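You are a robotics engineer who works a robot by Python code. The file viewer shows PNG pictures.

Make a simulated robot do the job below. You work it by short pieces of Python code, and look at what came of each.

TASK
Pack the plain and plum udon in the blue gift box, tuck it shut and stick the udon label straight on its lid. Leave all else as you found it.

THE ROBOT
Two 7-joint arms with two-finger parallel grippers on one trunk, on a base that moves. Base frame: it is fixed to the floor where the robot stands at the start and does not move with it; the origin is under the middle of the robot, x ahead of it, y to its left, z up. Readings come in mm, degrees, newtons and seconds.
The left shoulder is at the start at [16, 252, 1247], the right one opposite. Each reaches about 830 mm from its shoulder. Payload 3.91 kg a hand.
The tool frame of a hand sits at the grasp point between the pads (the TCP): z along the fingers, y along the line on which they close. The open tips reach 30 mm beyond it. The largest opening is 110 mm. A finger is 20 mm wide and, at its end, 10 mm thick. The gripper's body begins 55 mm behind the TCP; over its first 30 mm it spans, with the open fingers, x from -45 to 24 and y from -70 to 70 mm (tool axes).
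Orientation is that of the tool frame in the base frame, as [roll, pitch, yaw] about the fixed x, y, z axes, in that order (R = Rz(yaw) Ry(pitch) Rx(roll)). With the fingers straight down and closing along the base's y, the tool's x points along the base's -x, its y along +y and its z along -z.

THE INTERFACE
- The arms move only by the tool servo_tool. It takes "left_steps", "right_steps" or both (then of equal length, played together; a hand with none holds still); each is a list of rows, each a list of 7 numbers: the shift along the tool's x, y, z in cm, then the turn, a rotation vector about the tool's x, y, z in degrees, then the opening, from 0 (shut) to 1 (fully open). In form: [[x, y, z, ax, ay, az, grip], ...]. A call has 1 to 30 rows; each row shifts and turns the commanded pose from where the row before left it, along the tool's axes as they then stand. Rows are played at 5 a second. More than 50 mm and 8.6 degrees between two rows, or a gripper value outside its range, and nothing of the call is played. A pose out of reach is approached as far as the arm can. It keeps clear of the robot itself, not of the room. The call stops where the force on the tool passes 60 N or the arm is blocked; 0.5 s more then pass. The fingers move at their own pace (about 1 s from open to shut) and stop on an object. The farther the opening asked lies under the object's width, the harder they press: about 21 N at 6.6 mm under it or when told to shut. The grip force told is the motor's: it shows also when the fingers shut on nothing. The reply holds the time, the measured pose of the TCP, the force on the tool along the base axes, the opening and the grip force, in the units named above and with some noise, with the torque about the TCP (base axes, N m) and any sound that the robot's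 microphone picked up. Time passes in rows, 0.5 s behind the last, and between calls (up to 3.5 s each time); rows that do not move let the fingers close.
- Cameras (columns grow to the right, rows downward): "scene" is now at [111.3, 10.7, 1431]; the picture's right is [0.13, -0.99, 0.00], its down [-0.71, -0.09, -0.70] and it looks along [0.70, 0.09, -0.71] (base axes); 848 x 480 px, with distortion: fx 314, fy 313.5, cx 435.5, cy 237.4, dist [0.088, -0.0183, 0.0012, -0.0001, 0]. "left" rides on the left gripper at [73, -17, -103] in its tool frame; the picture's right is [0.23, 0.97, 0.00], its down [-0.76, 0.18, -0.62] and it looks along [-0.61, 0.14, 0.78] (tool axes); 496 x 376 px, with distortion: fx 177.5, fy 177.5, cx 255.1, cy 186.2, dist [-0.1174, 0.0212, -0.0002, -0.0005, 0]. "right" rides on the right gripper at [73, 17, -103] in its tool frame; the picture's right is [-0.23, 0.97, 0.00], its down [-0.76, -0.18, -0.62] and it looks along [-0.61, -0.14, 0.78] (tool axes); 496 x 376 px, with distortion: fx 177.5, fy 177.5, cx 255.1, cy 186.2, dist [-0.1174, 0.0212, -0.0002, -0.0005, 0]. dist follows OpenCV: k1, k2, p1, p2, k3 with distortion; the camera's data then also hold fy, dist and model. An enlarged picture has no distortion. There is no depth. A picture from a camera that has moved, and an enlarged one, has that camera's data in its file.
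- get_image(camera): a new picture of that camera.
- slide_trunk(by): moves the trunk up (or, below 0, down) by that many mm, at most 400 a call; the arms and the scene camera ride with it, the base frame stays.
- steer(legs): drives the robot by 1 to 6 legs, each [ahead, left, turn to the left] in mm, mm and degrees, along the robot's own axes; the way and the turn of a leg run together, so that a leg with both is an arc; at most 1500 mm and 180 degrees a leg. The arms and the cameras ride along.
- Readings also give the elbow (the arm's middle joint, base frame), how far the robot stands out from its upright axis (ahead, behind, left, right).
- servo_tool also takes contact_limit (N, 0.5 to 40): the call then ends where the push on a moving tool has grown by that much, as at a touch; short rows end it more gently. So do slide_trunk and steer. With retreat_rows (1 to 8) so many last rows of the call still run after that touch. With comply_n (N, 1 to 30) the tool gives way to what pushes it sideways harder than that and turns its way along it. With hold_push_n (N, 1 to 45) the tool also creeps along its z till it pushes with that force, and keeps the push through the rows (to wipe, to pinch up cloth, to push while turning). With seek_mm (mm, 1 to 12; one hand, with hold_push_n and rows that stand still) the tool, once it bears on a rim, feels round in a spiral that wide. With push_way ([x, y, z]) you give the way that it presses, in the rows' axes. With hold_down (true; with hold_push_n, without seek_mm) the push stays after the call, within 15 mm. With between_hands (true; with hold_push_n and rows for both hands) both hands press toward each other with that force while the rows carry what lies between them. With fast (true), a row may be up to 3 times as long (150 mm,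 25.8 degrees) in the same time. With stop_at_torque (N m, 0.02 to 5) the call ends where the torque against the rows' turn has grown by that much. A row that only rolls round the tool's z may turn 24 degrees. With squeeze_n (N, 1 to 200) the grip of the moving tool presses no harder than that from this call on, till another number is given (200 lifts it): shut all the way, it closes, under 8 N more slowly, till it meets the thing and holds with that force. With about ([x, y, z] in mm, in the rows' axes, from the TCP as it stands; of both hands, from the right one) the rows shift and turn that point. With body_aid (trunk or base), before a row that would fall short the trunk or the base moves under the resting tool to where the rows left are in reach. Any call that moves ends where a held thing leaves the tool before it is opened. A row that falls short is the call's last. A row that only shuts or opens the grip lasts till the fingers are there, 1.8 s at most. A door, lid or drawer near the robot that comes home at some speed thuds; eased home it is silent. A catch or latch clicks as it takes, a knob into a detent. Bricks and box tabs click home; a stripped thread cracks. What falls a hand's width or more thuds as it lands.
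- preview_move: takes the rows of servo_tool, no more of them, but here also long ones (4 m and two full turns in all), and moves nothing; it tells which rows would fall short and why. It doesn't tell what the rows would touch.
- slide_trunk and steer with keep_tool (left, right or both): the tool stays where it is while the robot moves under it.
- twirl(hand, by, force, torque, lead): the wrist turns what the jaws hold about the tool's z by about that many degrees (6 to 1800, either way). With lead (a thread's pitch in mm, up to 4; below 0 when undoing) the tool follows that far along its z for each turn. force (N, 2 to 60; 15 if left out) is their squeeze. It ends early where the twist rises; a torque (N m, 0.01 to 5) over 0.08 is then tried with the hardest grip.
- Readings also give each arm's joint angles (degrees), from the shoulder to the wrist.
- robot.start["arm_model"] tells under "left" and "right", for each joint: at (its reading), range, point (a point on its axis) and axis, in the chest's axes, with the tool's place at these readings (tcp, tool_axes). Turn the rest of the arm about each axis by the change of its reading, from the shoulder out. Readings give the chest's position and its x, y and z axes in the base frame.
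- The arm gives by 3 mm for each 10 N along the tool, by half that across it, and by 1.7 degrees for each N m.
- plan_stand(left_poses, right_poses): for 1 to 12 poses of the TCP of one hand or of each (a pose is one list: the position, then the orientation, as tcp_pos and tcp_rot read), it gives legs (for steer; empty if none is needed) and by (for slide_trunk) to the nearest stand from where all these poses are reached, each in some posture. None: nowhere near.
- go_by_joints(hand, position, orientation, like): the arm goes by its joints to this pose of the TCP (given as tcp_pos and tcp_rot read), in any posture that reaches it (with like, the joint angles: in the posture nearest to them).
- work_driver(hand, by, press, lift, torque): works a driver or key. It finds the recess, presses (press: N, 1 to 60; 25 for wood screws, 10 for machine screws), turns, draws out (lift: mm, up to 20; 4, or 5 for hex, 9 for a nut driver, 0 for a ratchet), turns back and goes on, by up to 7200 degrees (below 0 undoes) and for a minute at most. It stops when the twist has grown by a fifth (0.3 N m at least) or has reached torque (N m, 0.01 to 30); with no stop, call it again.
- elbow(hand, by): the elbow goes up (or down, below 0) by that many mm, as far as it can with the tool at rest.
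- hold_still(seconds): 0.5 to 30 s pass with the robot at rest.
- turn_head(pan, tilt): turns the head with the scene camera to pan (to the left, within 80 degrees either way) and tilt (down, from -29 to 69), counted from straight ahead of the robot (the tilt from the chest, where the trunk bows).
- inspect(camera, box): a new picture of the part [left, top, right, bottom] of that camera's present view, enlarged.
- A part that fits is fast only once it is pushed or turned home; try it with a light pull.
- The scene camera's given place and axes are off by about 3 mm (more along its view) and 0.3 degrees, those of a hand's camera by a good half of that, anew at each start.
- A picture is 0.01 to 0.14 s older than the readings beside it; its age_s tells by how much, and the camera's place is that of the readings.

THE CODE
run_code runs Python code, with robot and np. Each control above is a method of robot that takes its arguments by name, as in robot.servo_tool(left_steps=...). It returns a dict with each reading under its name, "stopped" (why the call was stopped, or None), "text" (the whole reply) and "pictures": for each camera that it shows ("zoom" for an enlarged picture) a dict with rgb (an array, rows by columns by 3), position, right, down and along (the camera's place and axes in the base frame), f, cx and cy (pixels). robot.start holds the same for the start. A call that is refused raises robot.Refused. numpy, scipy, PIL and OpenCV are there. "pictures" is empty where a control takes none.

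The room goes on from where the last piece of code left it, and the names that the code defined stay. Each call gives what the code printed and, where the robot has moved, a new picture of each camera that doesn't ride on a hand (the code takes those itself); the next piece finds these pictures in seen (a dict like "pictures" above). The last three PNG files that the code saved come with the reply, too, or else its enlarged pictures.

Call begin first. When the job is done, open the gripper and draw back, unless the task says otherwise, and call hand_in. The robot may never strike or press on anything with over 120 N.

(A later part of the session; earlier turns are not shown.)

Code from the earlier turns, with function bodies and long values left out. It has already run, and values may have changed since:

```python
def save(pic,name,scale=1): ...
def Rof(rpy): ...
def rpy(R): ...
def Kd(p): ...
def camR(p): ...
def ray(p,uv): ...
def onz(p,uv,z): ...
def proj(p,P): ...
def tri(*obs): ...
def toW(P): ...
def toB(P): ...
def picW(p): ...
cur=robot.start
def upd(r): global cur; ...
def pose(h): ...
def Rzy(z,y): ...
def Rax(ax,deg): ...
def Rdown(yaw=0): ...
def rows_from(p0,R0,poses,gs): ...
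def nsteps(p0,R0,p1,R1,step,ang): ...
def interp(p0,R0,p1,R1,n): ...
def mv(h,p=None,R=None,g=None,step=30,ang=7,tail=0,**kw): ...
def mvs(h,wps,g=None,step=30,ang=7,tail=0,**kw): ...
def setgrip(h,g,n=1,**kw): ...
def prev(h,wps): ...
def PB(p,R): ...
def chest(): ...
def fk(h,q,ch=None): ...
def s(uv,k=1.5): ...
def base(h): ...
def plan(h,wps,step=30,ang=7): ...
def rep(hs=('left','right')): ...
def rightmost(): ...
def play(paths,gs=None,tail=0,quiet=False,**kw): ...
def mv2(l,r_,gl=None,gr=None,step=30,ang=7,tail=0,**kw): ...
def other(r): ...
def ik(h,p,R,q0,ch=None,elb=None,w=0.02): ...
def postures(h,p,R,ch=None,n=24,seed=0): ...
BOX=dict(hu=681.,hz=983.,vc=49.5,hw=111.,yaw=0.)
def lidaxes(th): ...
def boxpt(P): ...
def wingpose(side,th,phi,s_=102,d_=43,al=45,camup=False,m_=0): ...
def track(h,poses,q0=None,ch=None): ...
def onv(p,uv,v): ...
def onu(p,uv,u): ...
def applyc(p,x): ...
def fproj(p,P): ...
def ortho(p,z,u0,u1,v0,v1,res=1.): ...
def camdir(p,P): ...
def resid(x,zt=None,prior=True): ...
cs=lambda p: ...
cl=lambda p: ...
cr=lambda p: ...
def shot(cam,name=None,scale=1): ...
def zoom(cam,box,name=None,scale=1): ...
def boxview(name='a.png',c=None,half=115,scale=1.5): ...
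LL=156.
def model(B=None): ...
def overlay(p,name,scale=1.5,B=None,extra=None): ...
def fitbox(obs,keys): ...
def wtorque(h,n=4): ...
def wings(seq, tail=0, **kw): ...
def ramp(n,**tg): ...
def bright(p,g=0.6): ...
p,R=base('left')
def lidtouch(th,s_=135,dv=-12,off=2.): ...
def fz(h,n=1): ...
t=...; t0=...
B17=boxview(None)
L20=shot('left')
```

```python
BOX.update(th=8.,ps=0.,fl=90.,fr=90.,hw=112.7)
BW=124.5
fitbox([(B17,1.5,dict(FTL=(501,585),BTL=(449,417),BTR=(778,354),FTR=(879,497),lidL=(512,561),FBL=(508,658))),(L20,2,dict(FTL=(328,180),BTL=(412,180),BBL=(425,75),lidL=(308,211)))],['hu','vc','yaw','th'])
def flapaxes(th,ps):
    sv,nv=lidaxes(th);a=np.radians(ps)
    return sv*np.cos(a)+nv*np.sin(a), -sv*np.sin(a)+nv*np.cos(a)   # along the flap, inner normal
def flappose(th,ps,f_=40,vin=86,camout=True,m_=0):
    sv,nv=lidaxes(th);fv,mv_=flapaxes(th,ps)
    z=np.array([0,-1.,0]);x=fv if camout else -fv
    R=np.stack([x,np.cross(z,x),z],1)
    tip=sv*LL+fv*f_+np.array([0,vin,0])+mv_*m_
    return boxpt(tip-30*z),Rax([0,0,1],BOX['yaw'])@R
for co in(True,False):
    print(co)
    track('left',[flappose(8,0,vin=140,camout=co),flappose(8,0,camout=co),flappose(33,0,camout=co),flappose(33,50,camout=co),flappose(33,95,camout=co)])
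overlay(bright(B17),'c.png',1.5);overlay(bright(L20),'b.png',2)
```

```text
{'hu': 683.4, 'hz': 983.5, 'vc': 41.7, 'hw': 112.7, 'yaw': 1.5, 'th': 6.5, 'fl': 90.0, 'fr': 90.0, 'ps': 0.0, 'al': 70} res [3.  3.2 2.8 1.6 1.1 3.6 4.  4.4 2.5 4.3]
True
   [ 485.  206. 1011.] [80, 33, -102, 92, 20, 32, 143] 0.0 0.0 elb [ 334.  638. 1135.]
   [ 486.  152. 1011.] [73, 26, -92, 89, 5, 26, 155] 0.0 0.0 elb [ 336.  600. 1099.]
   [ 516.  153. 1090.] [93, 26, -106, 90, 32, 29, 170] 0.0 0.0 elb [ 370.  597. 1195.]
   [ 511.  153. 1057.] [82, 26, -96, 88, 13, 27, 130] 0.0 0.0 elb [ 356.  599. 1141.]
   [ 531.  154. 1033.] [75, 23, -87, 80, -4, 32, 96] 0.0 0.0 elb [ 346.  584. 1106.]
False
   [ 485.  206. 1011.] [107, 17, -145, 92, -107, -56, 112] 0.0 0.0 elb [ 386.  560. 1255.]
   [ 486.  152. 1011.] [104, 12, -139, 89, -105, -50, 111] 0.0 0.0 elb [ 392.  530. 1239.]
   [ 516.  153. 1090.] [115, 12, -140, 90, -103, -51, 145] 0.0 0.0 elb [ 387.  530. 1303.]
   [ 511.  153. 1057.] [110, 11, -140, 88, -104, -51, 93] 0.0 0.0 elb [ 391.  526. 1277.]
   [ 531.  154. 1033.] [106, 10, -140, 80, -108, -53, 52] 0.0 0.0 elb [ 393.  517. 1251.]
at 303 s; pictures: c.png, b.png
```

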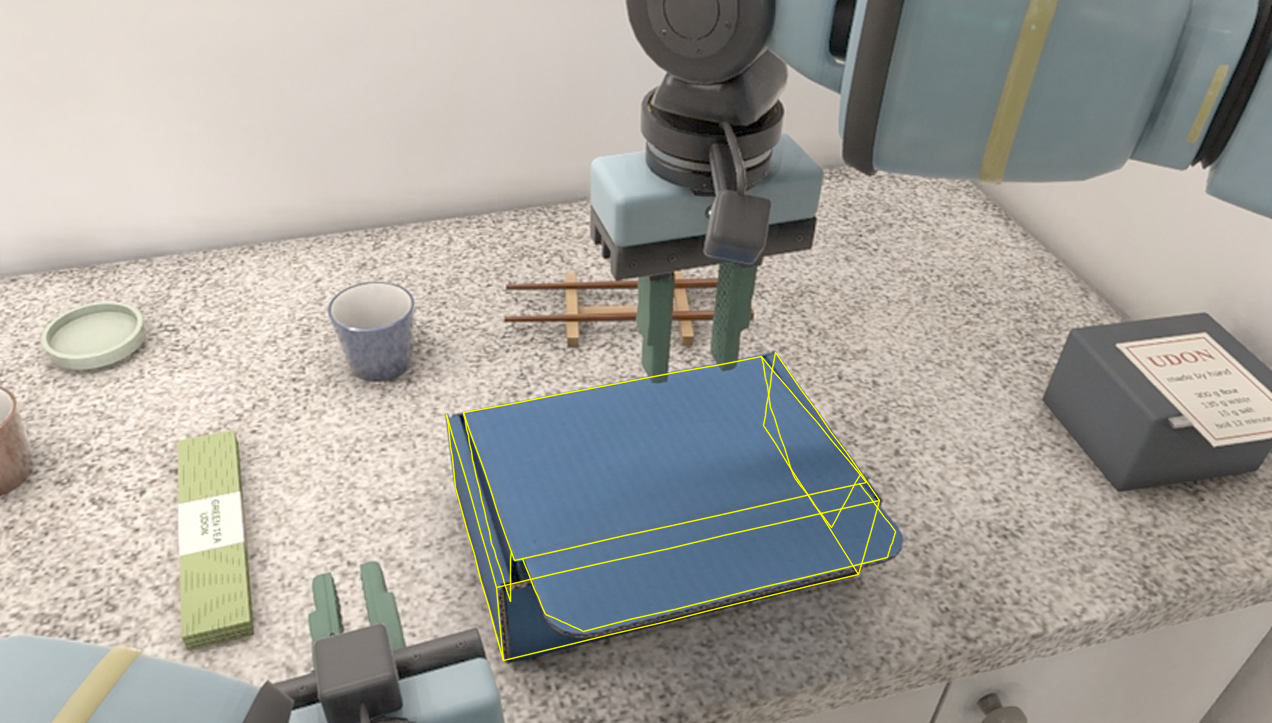

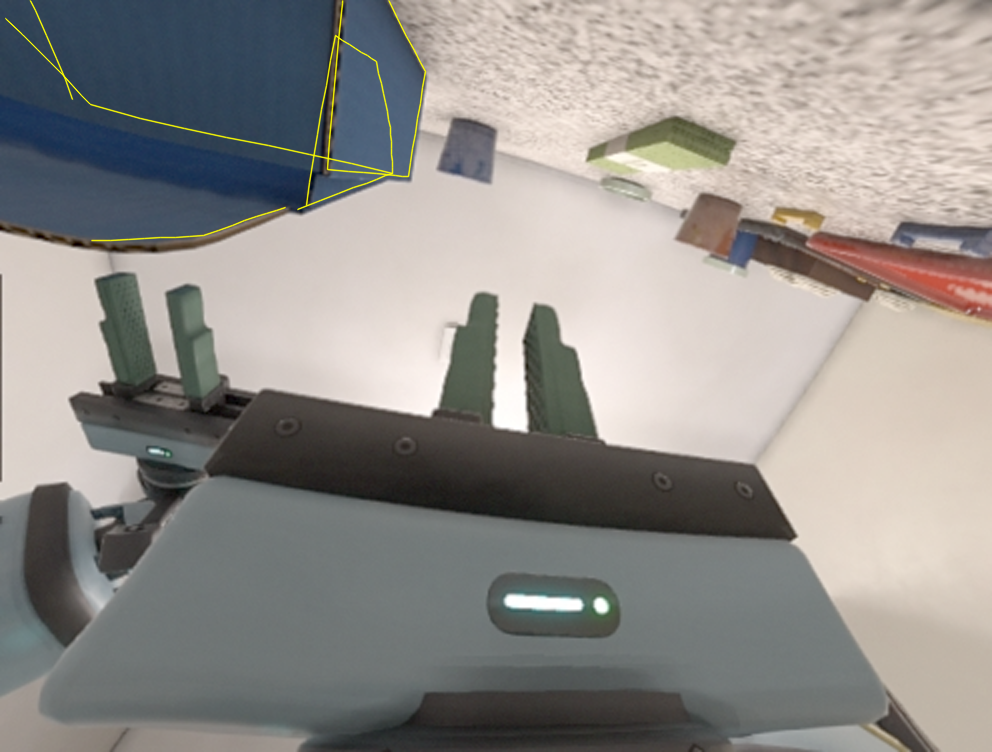

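```python
mv('right',[640,-10,1130],Rdown(1.5),step=20)
p,R=base('left')
R1_=Rzy([0.6,-0.75,-0.25],[0.78,0.62,0]);R2_=Rzy([0,-1,-0.1],[1,0,0])
for co in(True,False):
    print(co)
    prev('left',[([480,290,1060],R1_),([485,260,1060],R2_),flappose(7,0,vin=150,camout=co),flappose(7,0,camout=co),flappose(33,0,camout=co),flappose(33,50,camout=co),flappose(33,95,camout=co)])
mv('left',[480,290,1065],R1_,step=20,ang=6,g=0.3)
mv('left',[485,260,1070],R2_,step=20,ang=6)
```

```text
right p [ 640.1  -11.1 1129. ] z [-0.01, 0.0, -1.0] y [-0.02, 1.0, 0.0] F [0.8 0.9 0. ] w 32.6 gf 0.0 elb [370, -148, 1295] q [111, 27, -95, 59, 98, -94, 31]
True
every row is in reach
False
every row is in reach
left p [ 479.8  290.6 1064.6] z [0.6, -0.76, -0.24] y [0.78, 0.62, 0.0] F [-0.   0.5  0.4] w 32.5 gf 0.1 elb [309, 708, 1247] q [106, 47, -123, 128, -30, -32, 114]
left p [ 486.   260.1 1067.4] z [-0.0, -1.0, -0.1] y [1.0, -0.0, 0.0] F [ 0.5 -0.1 -0.3] w 32.5 gf 0.0 elb [273, 674, 1075] q [59, 40, -61, 101, -45, 40, 104]
at 309 s; pictures: scene
```

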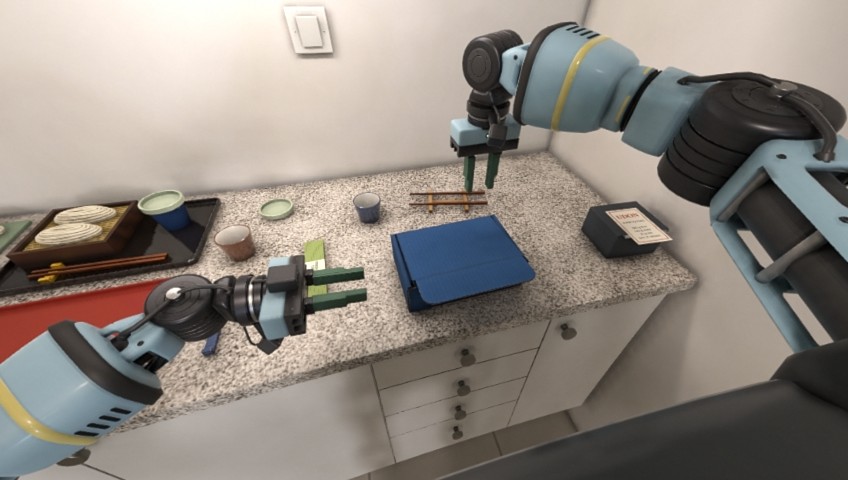

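```python
p,R=flappose(7,0,vin=165,camout=False)
mv('left',[485,255,1050],R,step=20,ang=7)
mv('left',p,R,step=15,tail=2)
L21=shot('left');overlay(bright(L21),'a.png',2)
L21z=zoom('left',[170,30,350,200]);save(bright(L21z),'b.png',2)
```

```text
left p [ 484.2  253.5 1049.3] z [0.03, -1.0, 0.0] y [0.12, 0.0, 0.99] F [-0.1 -0.8 -0.4] w 32.5 gf 0.0 elb [238, 631, 1005] q [42, 30, -42, 98, -58, 48, 23]
left p [ 482.1  230.9 1006.3] z [0.03, -1.0, 0.0] y [0.12, 0.0, 0.99] Fm [ 0.1 -0.3 -0.2] w 32.5 gf 0.0 elb [233, 605, 987] q [40, 26, -43, 93, -59, 49, 17]
at 313 s; pictures: scene, a.png, b.png
```

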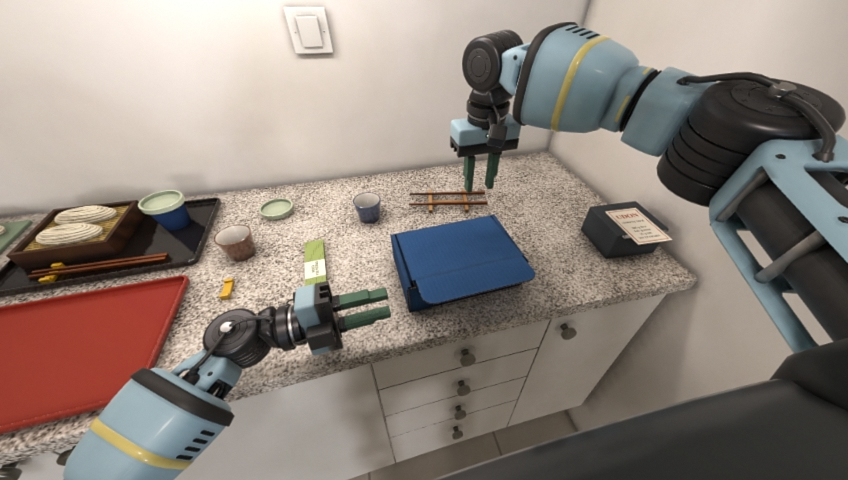

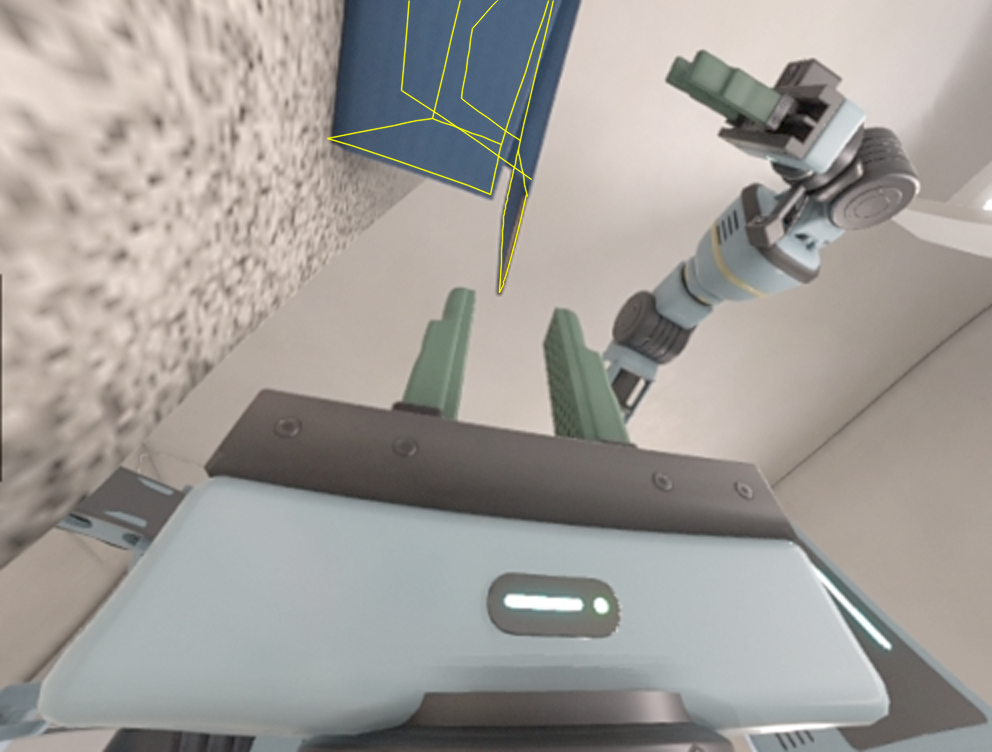

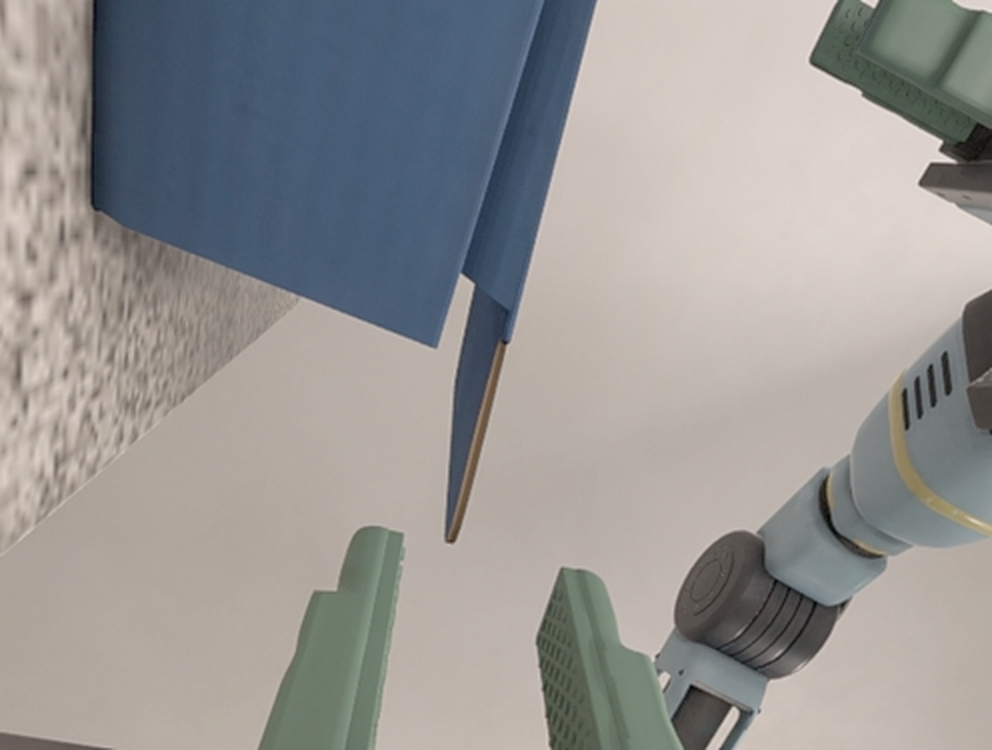

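```python
BOX.update(hz=984.5,th=6.6,hu=682.5,vc=42.)
r=upd(robot.elbow(hand='left',by=70));rep('left')
FP=dict(f_=39,vin=84,camout=False)
mv('left',*flappose(6.6,0,**FP),step=12,tail=1)
setgrip('left',0.0,n=4,squeeze_n=25)
def flap(seq,**kw):
    P=[]
    for d in seq:
        BOX.update(d);P.append(flappose(BOX['th'],BOX['ps'],**FP))
    return play({'left':P},**kw)
for t in(15,24,32):
    r=flap(ramp(4,th=t),quiet=True);print(t,r['stopped'],fz('left'))
rep('left')
L21=shot('left');overlay(bright(L21),'a.png',2)
B17=boxview(None);overlay(bright(B17),'c.png',1.5)
```

```text
left p [ 482.3  231.  1006.7] z [0.03, -1.0, 0.0] y [0.12, 0.0, 0.99] F [-0.  -0.4  0.4] w 32.5 gf 0.1 elb [275, 647, 1051] q [56, 35, -69, 93, -28, 36, -2]
left p [ 482.7  150.2 1006.8] z [0.03, -1.0, 0.0] y [0.11, 0.0, 0.99] F [ 0.8 -0.4 -1. ] w 32.5 gf 0.0 elb [300, 592, 1043] q [59, 24, -72, 88, -32, 30, 0]
left p [ 482.7  150.1 1006.9] z [0.03, -1.0, 0.0] y [0.11, 0.0, 0.99] Fm [0.3 0.1 0.2] w 1.8 gf 20.9 elb [301, 589, 1044] q [59, 24, -72, 88, -32, 30, 0]
15 None [-0.4 -0.6  0.4]
24 None [-0.6 -0.   0.3]
32 None [ 0.5 -0.6 -1.1]
left p [ 513.4  152.5 1088.2] z [0.02, -1.0, -0.0] y [0.52, 0.01, 0.85] Fm [ 0.5 -0.6 -1.1] w 1.8 gf 20.8 elb [341, 600, 1106] q [74, 26, -79, 90, -21, 27, 28]
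at 323 s; pictures: scene, a.png, c.png
```

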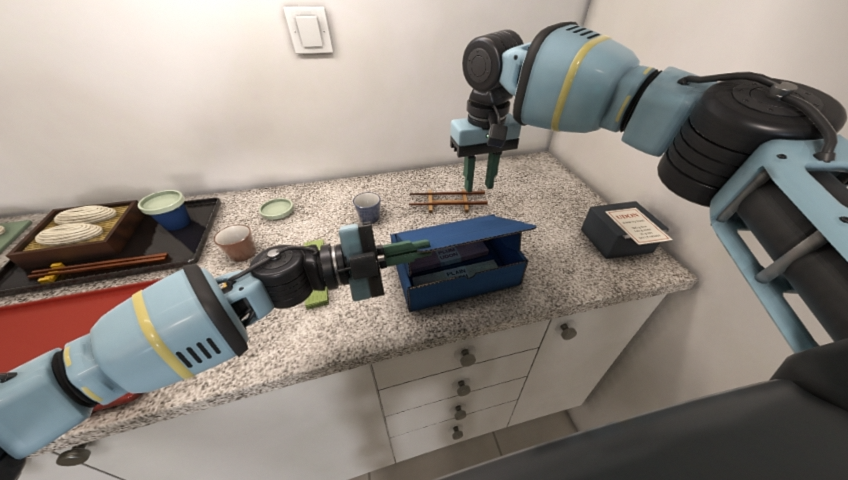

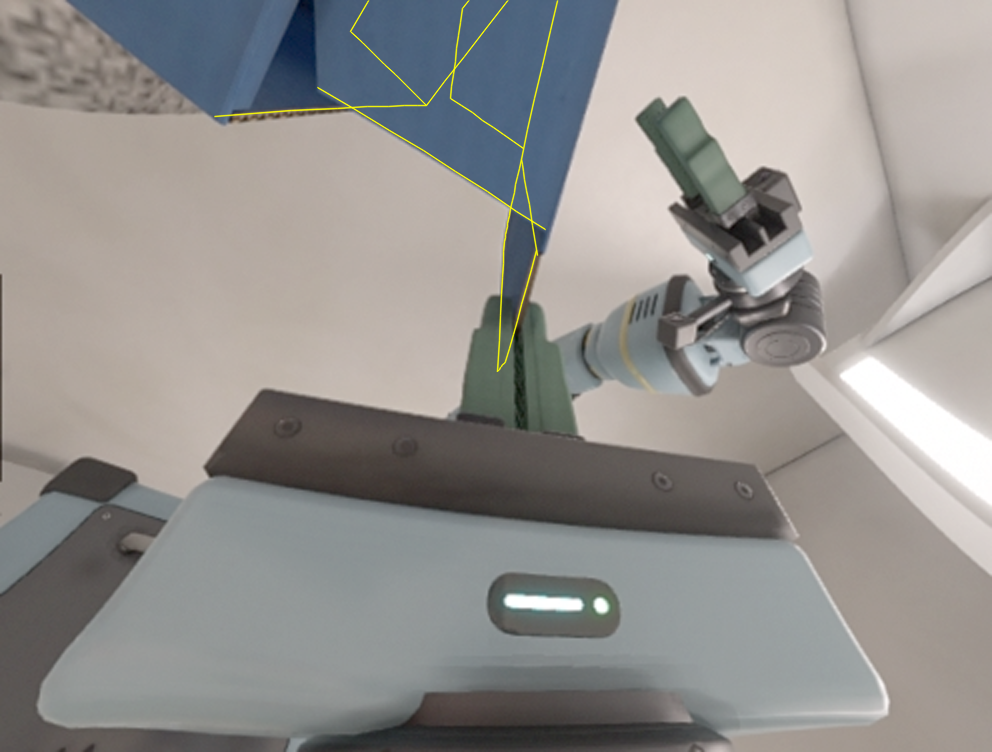

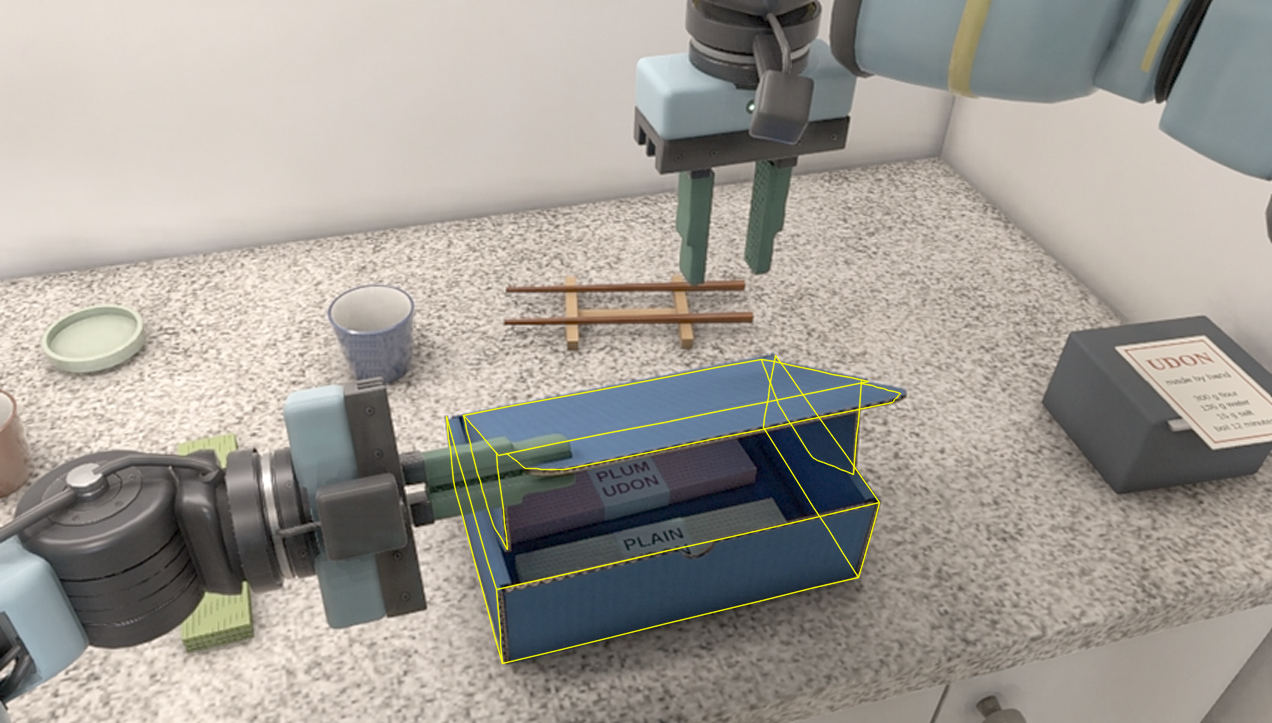

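```python
for ps in(20,40,60,80):
    r=flap(ramp(5,ps=ps),quiet=True);F=fz('left');print(ps,r['stopped'],F,toW(cur['left_ft_torque']).round(2).tolist(),cur['left_width'])
    if r['stopped'] or np.abs(F).max()>8:break
rep('left')
L21=shot('left');overlay(bright(L21),'a.png',2)
B17=boxview(None);overlay(bright(B17),'c.png',1.5)
```

```text
20 None [-0.3 -0.  -2.4] [0.11, 0.32, -0.06] 2.0
40 None [-0.1  0.4 -3. ] [0.17, 0.4, -0.09] 2.5
60 None [ 0.2 -0.2 -2.5] [0.14, 0.3, 0.0] 2.2
80 None [-0.1  0.4 -1.4] [0.3, 0.32, 0.04] 2.1
left p [ 519.6  151.3 1037.4] z [0.03, -1.0, -0.0] y [-0.75, -0.02, 0.67] Fm [-0.1  0.4 -1.4] w 2.1 gf 21.7 elb [302, 566, 1033] q [57, 20, -61, 83, -47, 38, -41]
at 331 s; pictures: scene, a.png, c.png
```

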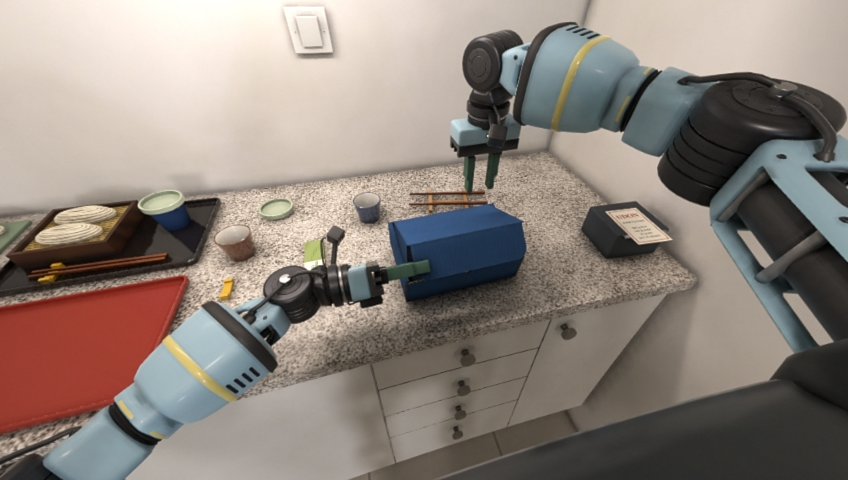

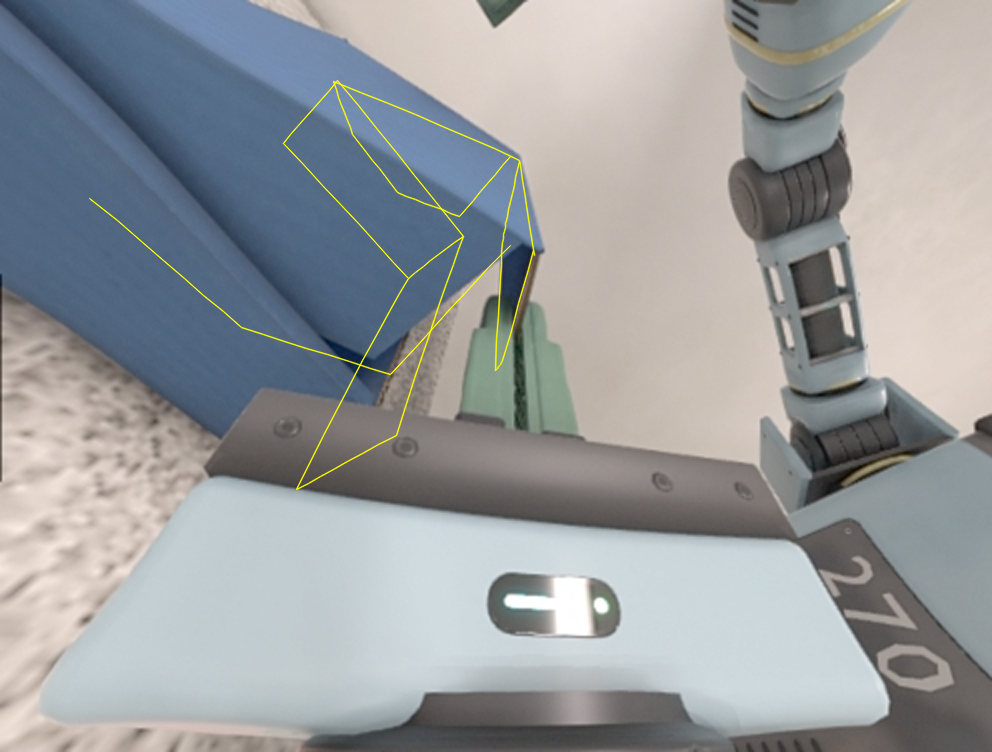

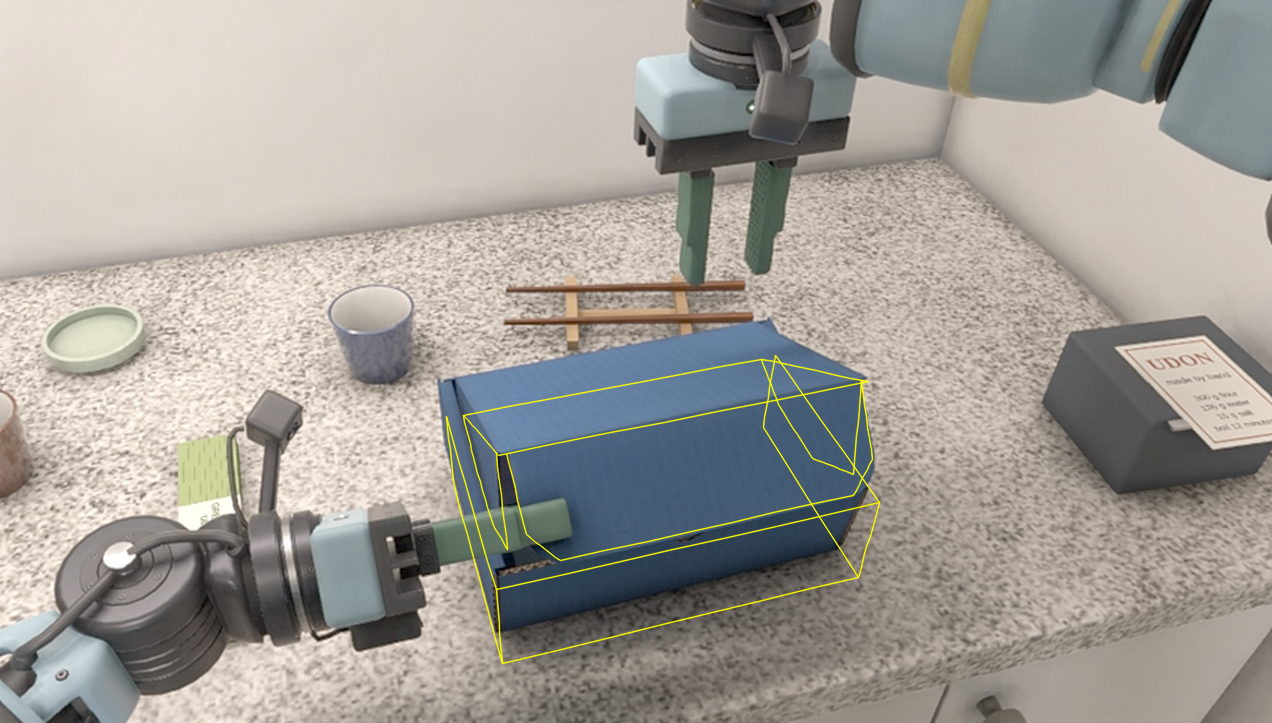

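```python
P=model()
for k,uv in(('L',(455,381)),('R',(760,322))):
    X=onv(B17,s(uv),P['H'+k][1]);E=P['lid'+k]
    o,d=ray(B17,s(uv));ts=np.linspace(500,900,4000);Q=o+ts[:,None]*d;rr=np.hypot(Q[:,0]-E[0],Q[:,2]-E[2]);i=np.where((np.abs(rr-LL)<.3)&(Q[:,0]>E[0]))[0]
    print(k,X,Q[i[-1]],np.degrees(np.arctan2(E[2]-Q[i[-1]][2],Q[i[-1]][0]-E[0])))
print('front bottom',onz(B17,s((502,629)),910),onz(B17,s((838,548)),910))
def backpress(a,s_=22):
    E=(P['lidL']+P['lidR'])/2;sv,nv=lidaxes(a)
    return E+Rax([0,0,1],BOX['yaw'])@(-sv*(LL-s_)-nv*2+np.array([8,-5,30])),Rdown(BOX['yaw'])
print(backpress(23)[0],backpress(32)[0])
mv('right',*backpress(17),step=20,g=0.5,tail=1)
```

```text
L [707.8 154.7 992. ] [ 690.9  156.3 1005.8] 23.13879223114075
R [ 695.2  -70.7 1011.1] [ 698.2  -72.2 1008.8] 21.951503240365213
front bottom [548.5 156.9 910. ] [556.4 -85.9 910. ]
[ 682.5   37.  1046.7] [ 673.    36.7 1027.9]
right p [ 688.5   36.3 1058.2] z [0.0, -0.0, -1.0] y [-0.02, 1.0, -0.0] F [-0.3 -0.3 -0.4] w 54.7 gf 0.1 elb [397, -56, 1254] q [102, 11, -95, 34, 95, -89, 22]
at 332 s; pictures: scene
```

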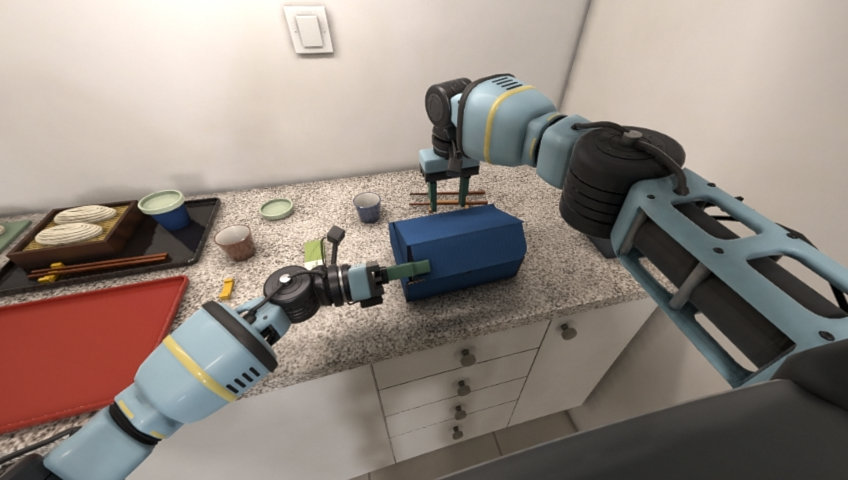

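```python
a0=17
for a in(23,27,30,32):
    r=mvs('right',[backpress(x) for x in np.linspace(a0,a,4)[1:]],quiet=True,contact_limit=6);a0=a
    F=fz('right');print(a,r['stopped'],pose('right')[0],F,toW(cur['left_mean force']))
    if r['stopped'] or F[2]>4:break
L21=shot('left');overlay(bright(L21),'a.png',2)
B17=boxview(None);overlay(bright(B17),'c.png',1.5)
```

```text
23 None [ 684.7   36.4 1044.9] [-0.   0.6  0.5] [ 0.7 -0.4 -1.7]
27 None [ 679.4   36.1 1034.8] [-0.1  0.1 -0.3] [ 0.2 -0.1 -2. ]
30 None [ 676.    36.2 1030.2] [0.6 0.1 0.1] [ 0.3 -0.1 -2.2]
32 None [ 673.6   35.8 1029. ] [ 2.3 -0.3  2.5] [-0.3  0.2 -2. ]
at 339 s; pictures: scene, a.png, c.png
```

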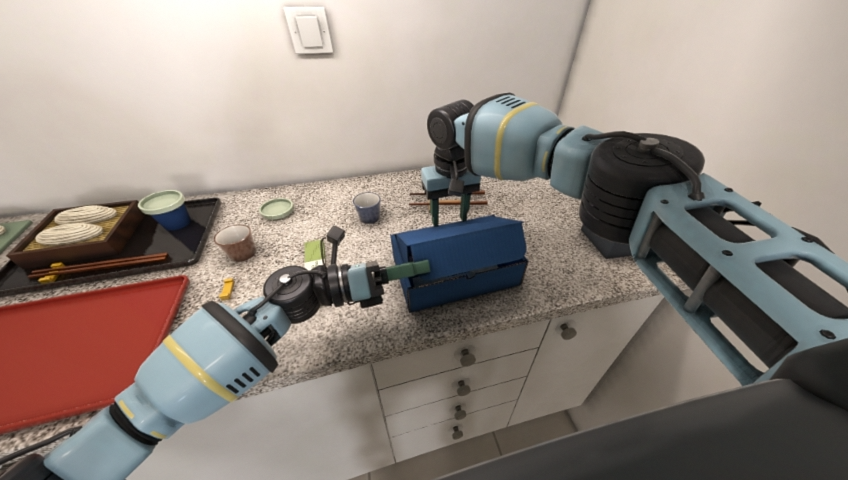

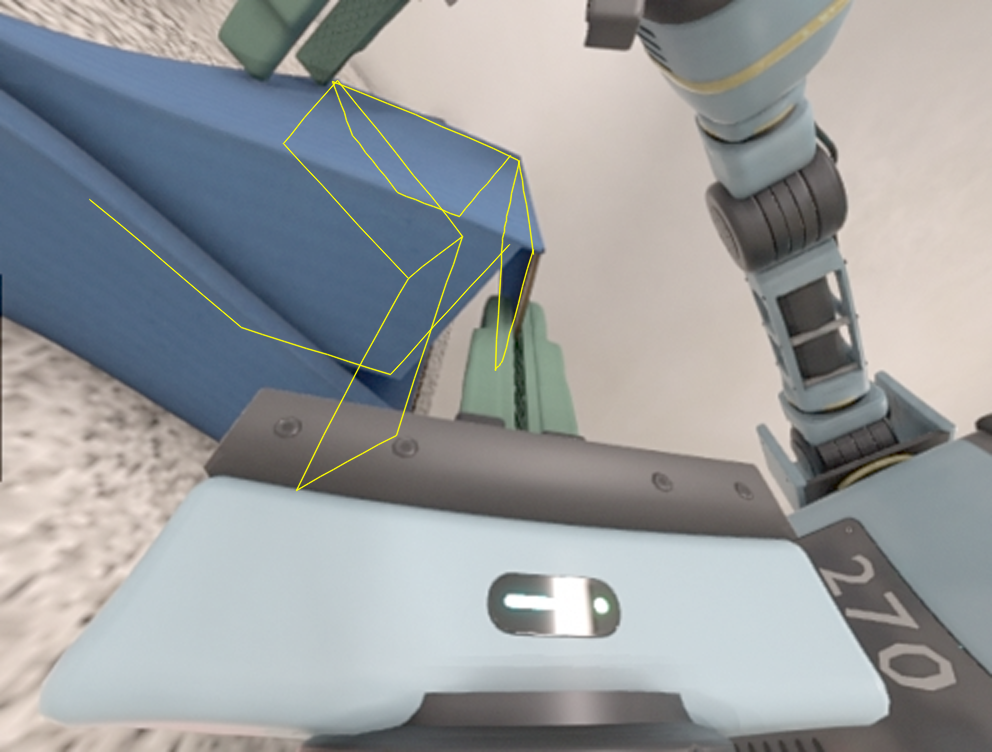

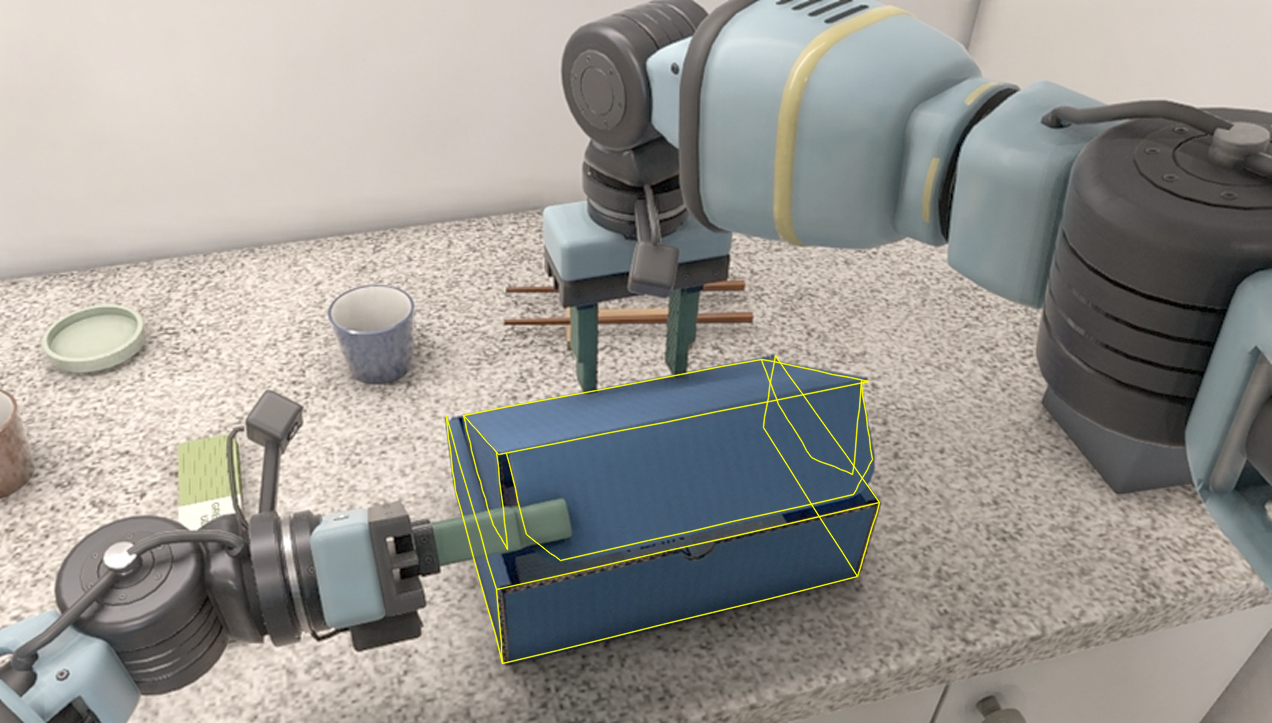

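```python
for ps in(88,96):
    r=flap(ramp(3,ps=ps),quiet=True,contact_limit=6);F=fz('left');print(ps,r['stopped'],F,toW(cur['left_ft_torque']).round(2).tolist(),cur['left_width'],toW(cur['right_mean force']))
    if r['stopped'] or np.abs(F).max()>8:break
rep('left')
L21=zoom('left',[150,70,330,230]);save(bright(L21),'a.png',2)
B17=boxview(None,half=80,c=[580,42,1000]);save(bright(B17),'c.png',1.5)
```

```text
88 None [ 0.1  0.4 -2.2] [0.25, 0.25, 0.06] 2.0 [ 1.4 -0.1  3.1]
96 None [-1.5  0.8 -4.1] [0.24, 0.55, 0.06] 2.3 [ 2.1 -1.5  2.4]
left p [ 529.  153. 1031.] z [0.02, -1.0, -0.0] y [-0.89, -0.02, 0.45] Fm [-1.5  0.8 -4.1] w 2.3 gf 20.9 elb [300, 554, 1028] q [56, 17, -57, 80, -50, 42, -56]
at 342 s; pictures: scene, a.png, c.png
```

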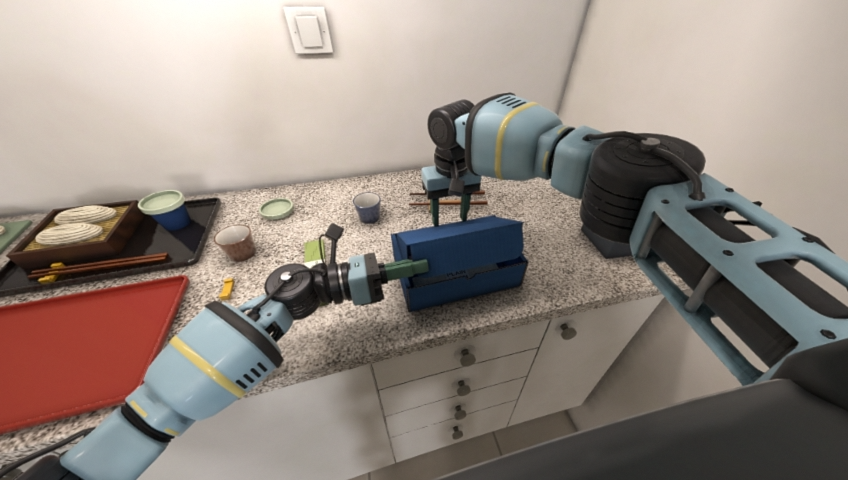

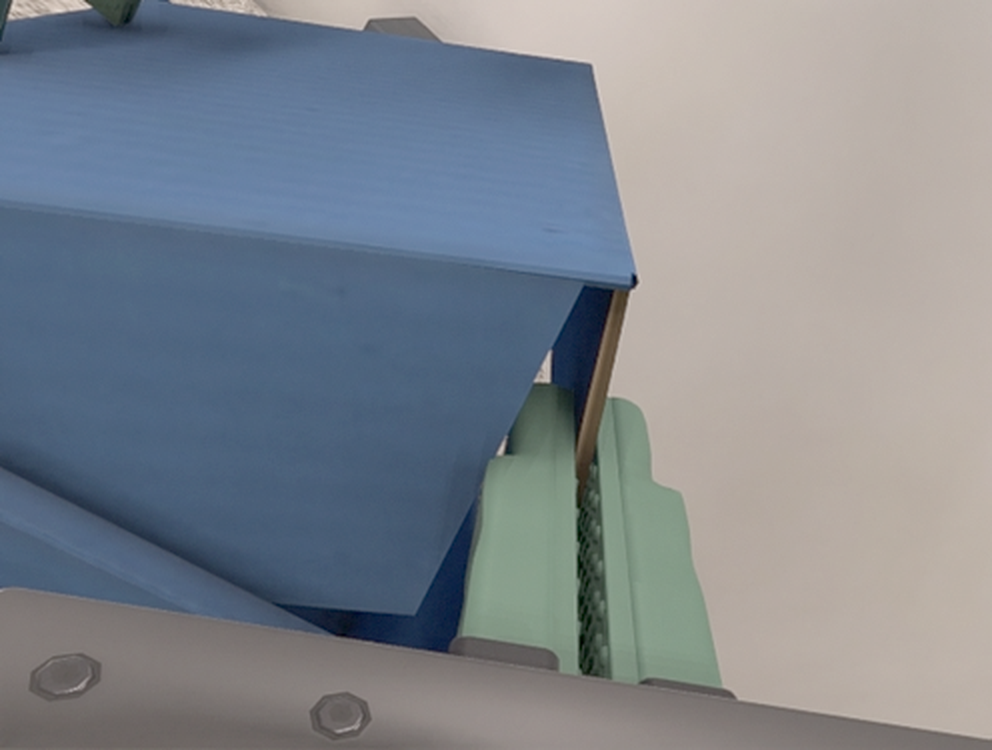

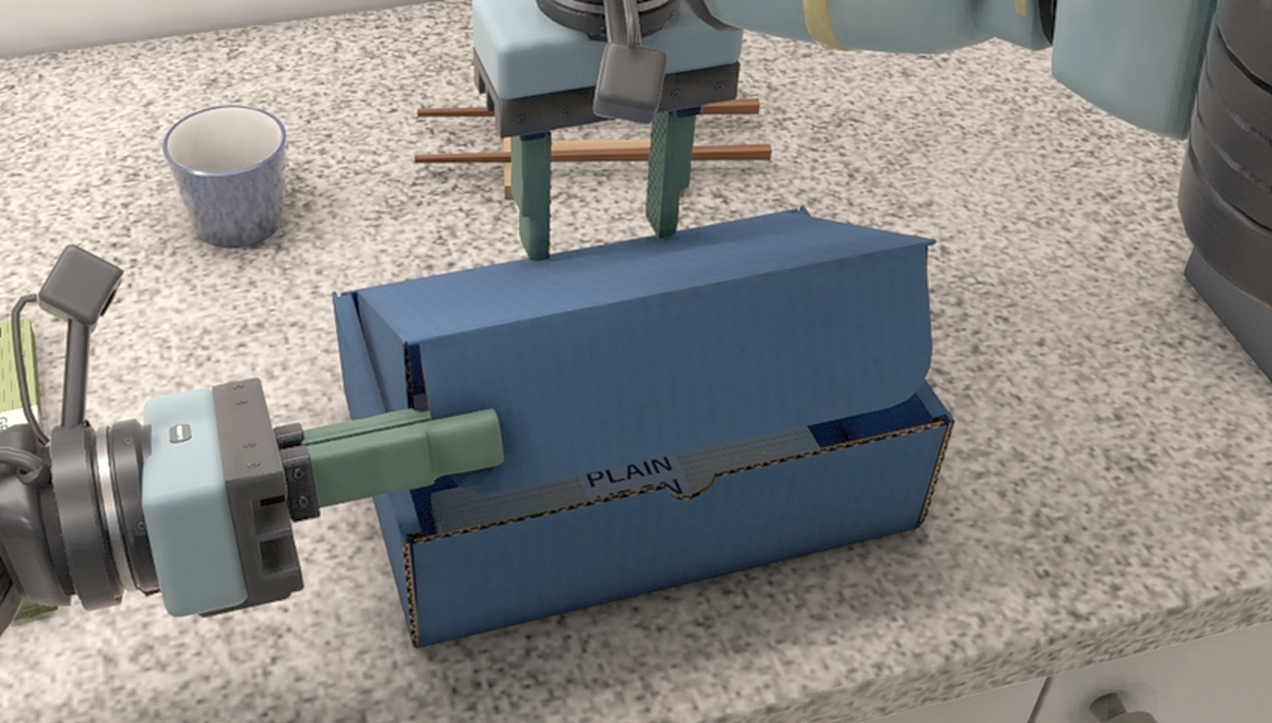

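```python
r=flap(ramp(6,ps=68),quiet=True);print(fz('left'),toW(cur['left_ft_torque']).round(2).tolist(),toW(cur['right_mean force']))
setgrip('left',0.16,n=3)
p,R=base('left')
mv('left',p-R[:,2]*70,R,step=12,tail=2);rep('right')
L22=shot('left');overlay(bright(L22),'a.png',2)
B18=boxview(None,half=80,c=[580,42,1000]);overlay(bright(B18),'c.png',1.5)
```

```text
[ 0.6  0.5 -0.6] [0.09, 0.03, 0.27] [ 0.9 -0.8  3. ]
left p [ 514.7  150.5 1043.6] z [0.03, -1.0, 0.0] y [-0.59, -0.01, 0.81] Fm [ 0.   0.2 -0.1] w 18.0 gf 0.0 elb [307, 579, 1045] q [60, 21, -64, 85, -43, 35, -31]
left p [ 512.7  221.3 1044.4] z [0.03, -1.0, 0.0] y [-0.59, -0.01, 0.81] Fm [-0.4  0.3  0.1] w 18.0 gf 0.1 elb [286, 624, 1048] q [57, 30, -60, 90, -40, 40, -32]
right p [ 673.1   37.8 1026.8] z [0.0, -0.0, -1.0] y [-0.02, 1.0, -0.0] Fm [ 0.5 -0.1  2. ] w 54.2 gf 0.2 elb [391, -83, 1242] q [101, 15, -98, 44, 96, -85, 27]
at 348 s; pictures: scene, a.png, c.png
```

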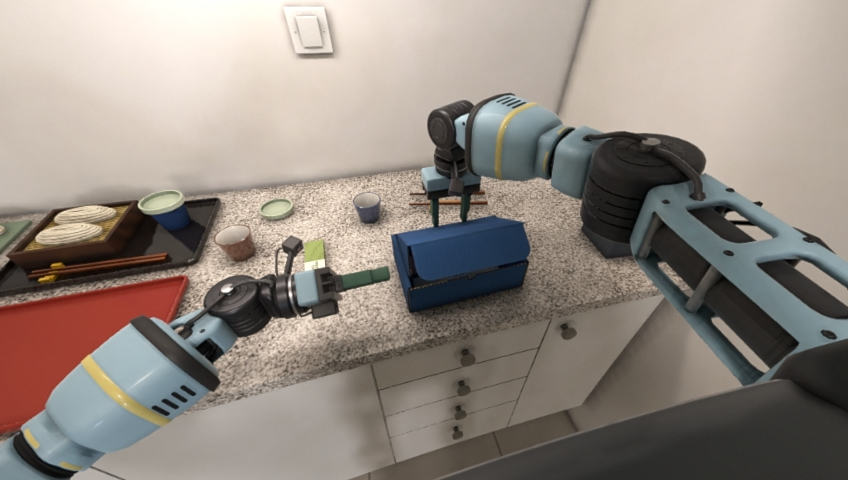

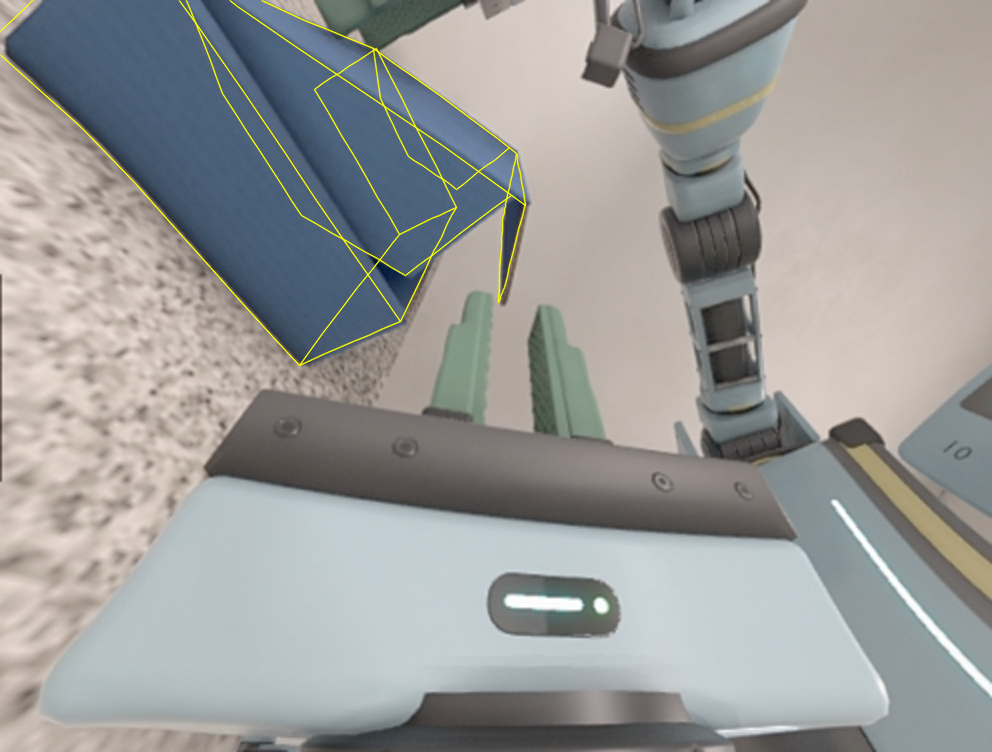

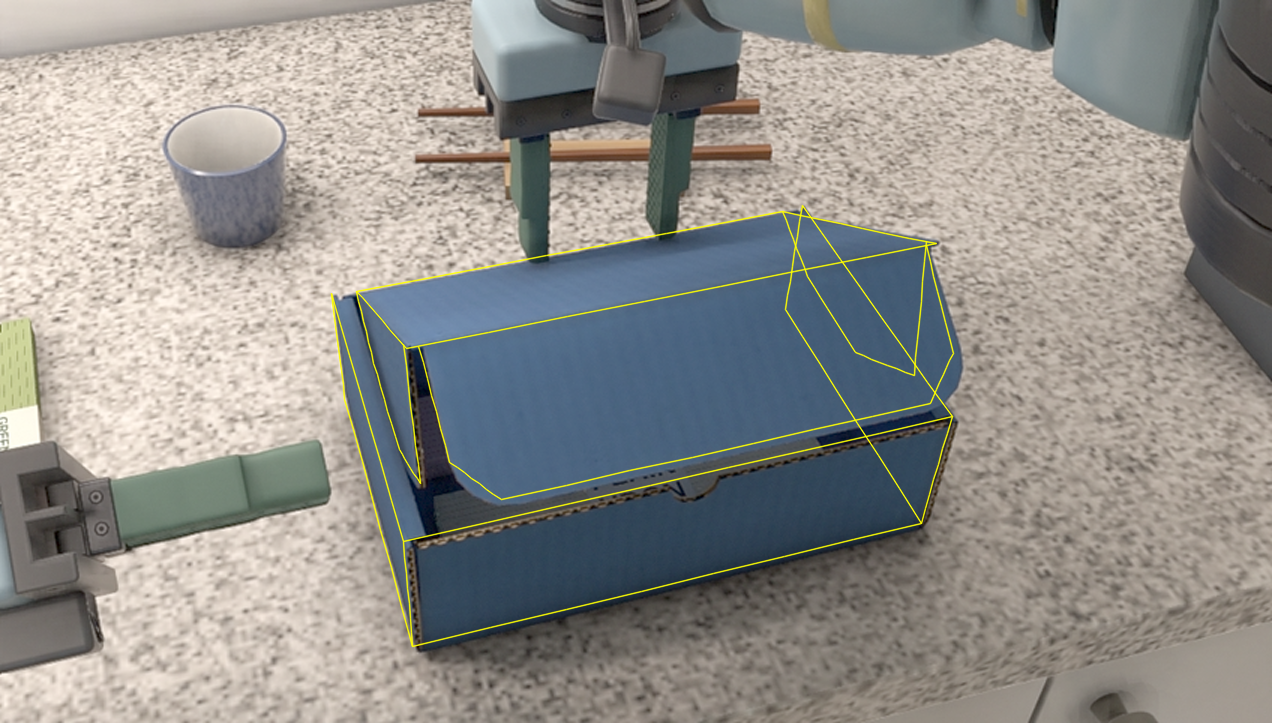

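```python
FD=66.
mv('right',[680,40,1070],None,step=10,g=1.0)
r=other(robot.steer(legs=[[60,0,0]],keep_tool='both'));rep();print(rightmost())
r=upd(robot.elbow(hand='left',by=50));rep('left')
upd(robot.turn_head(pan=-19,tilt=46))
def back(gap,z): return boxpt(np.array([1.5+10+gap,45,z-BOX['hz']])),Rdown(BOX['yaw'])
mv('right',*back(7,1060),step=15)
mv('right',*back(7,990),step=10,contact_limit=3,tail=1)
R8=shot('right');overlay(bright(R8),'a.png',2)
L22=shot('left');overlay(bright(L22),'b.png',2)
```

```text
right p [ 681.2   40.1 1068.8] z [-0.0, -0.0, -1.0] y [-0.02, 1.0, -0.0] F [-0.2  0.6  0.9] w 109.5 gf 0.1 elb [389, -66, 1260] q [104, 12, -96, 38, 96, -89, 24]
left p [ 514.2  221.6 1044.3] z [0.03, -1.0, 0.0] y [-0.59, -0.01, 0.81] F [-0.4 -0.2  0.2] w 18.0 gf 0.1 elb [321, 654, 1043] q [52, 36, -62, 104, -42, 32, -30]
right p [ 681.6   39.8 1068.6] z [0.0, -0.0, -1.0] y [-0.02, 1.0, -0.0] F [-0.8 -0.1  0.6] w 109.5 gf 0.0 elb [434, -144, 1268] q [106, 26, -97, 68, 96, -87, 40]
-214.08068398320472
left p [ 514.7  221.7 1044.5] z [0.03, -1.0, 0.0] y [-0.59, -0.01, 0.81] F [-0.5 -0.2 -0.2] w 18.0 gf 0.1 elb [347, 672, 1094] q [66, 40, -80, 104, -15, 26, -51]
right p [ 699.5   87.5 1060.9] z [-0.0, -0.0, -1.0] y [-0.02, 1.0, -0.0] F [-0.4  0.   0.1] w 109.5 gf 0.0 elb [448, -89, 1260] q [104, 17, -96, 58, 95, -88, 40]
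right p [698.8  87.2 988.6] z [-0.0, -0.0, -1.0] y [-0.02, 1.0, -0.0] F [-0.2 -0.5 -0.2] w 109.5 gf 0.1 elb [449, -90, 1230] q [98, 16, -98, 57, 93, -81, 39]
at 358 s; pictures: scene, a.png, b.png
```

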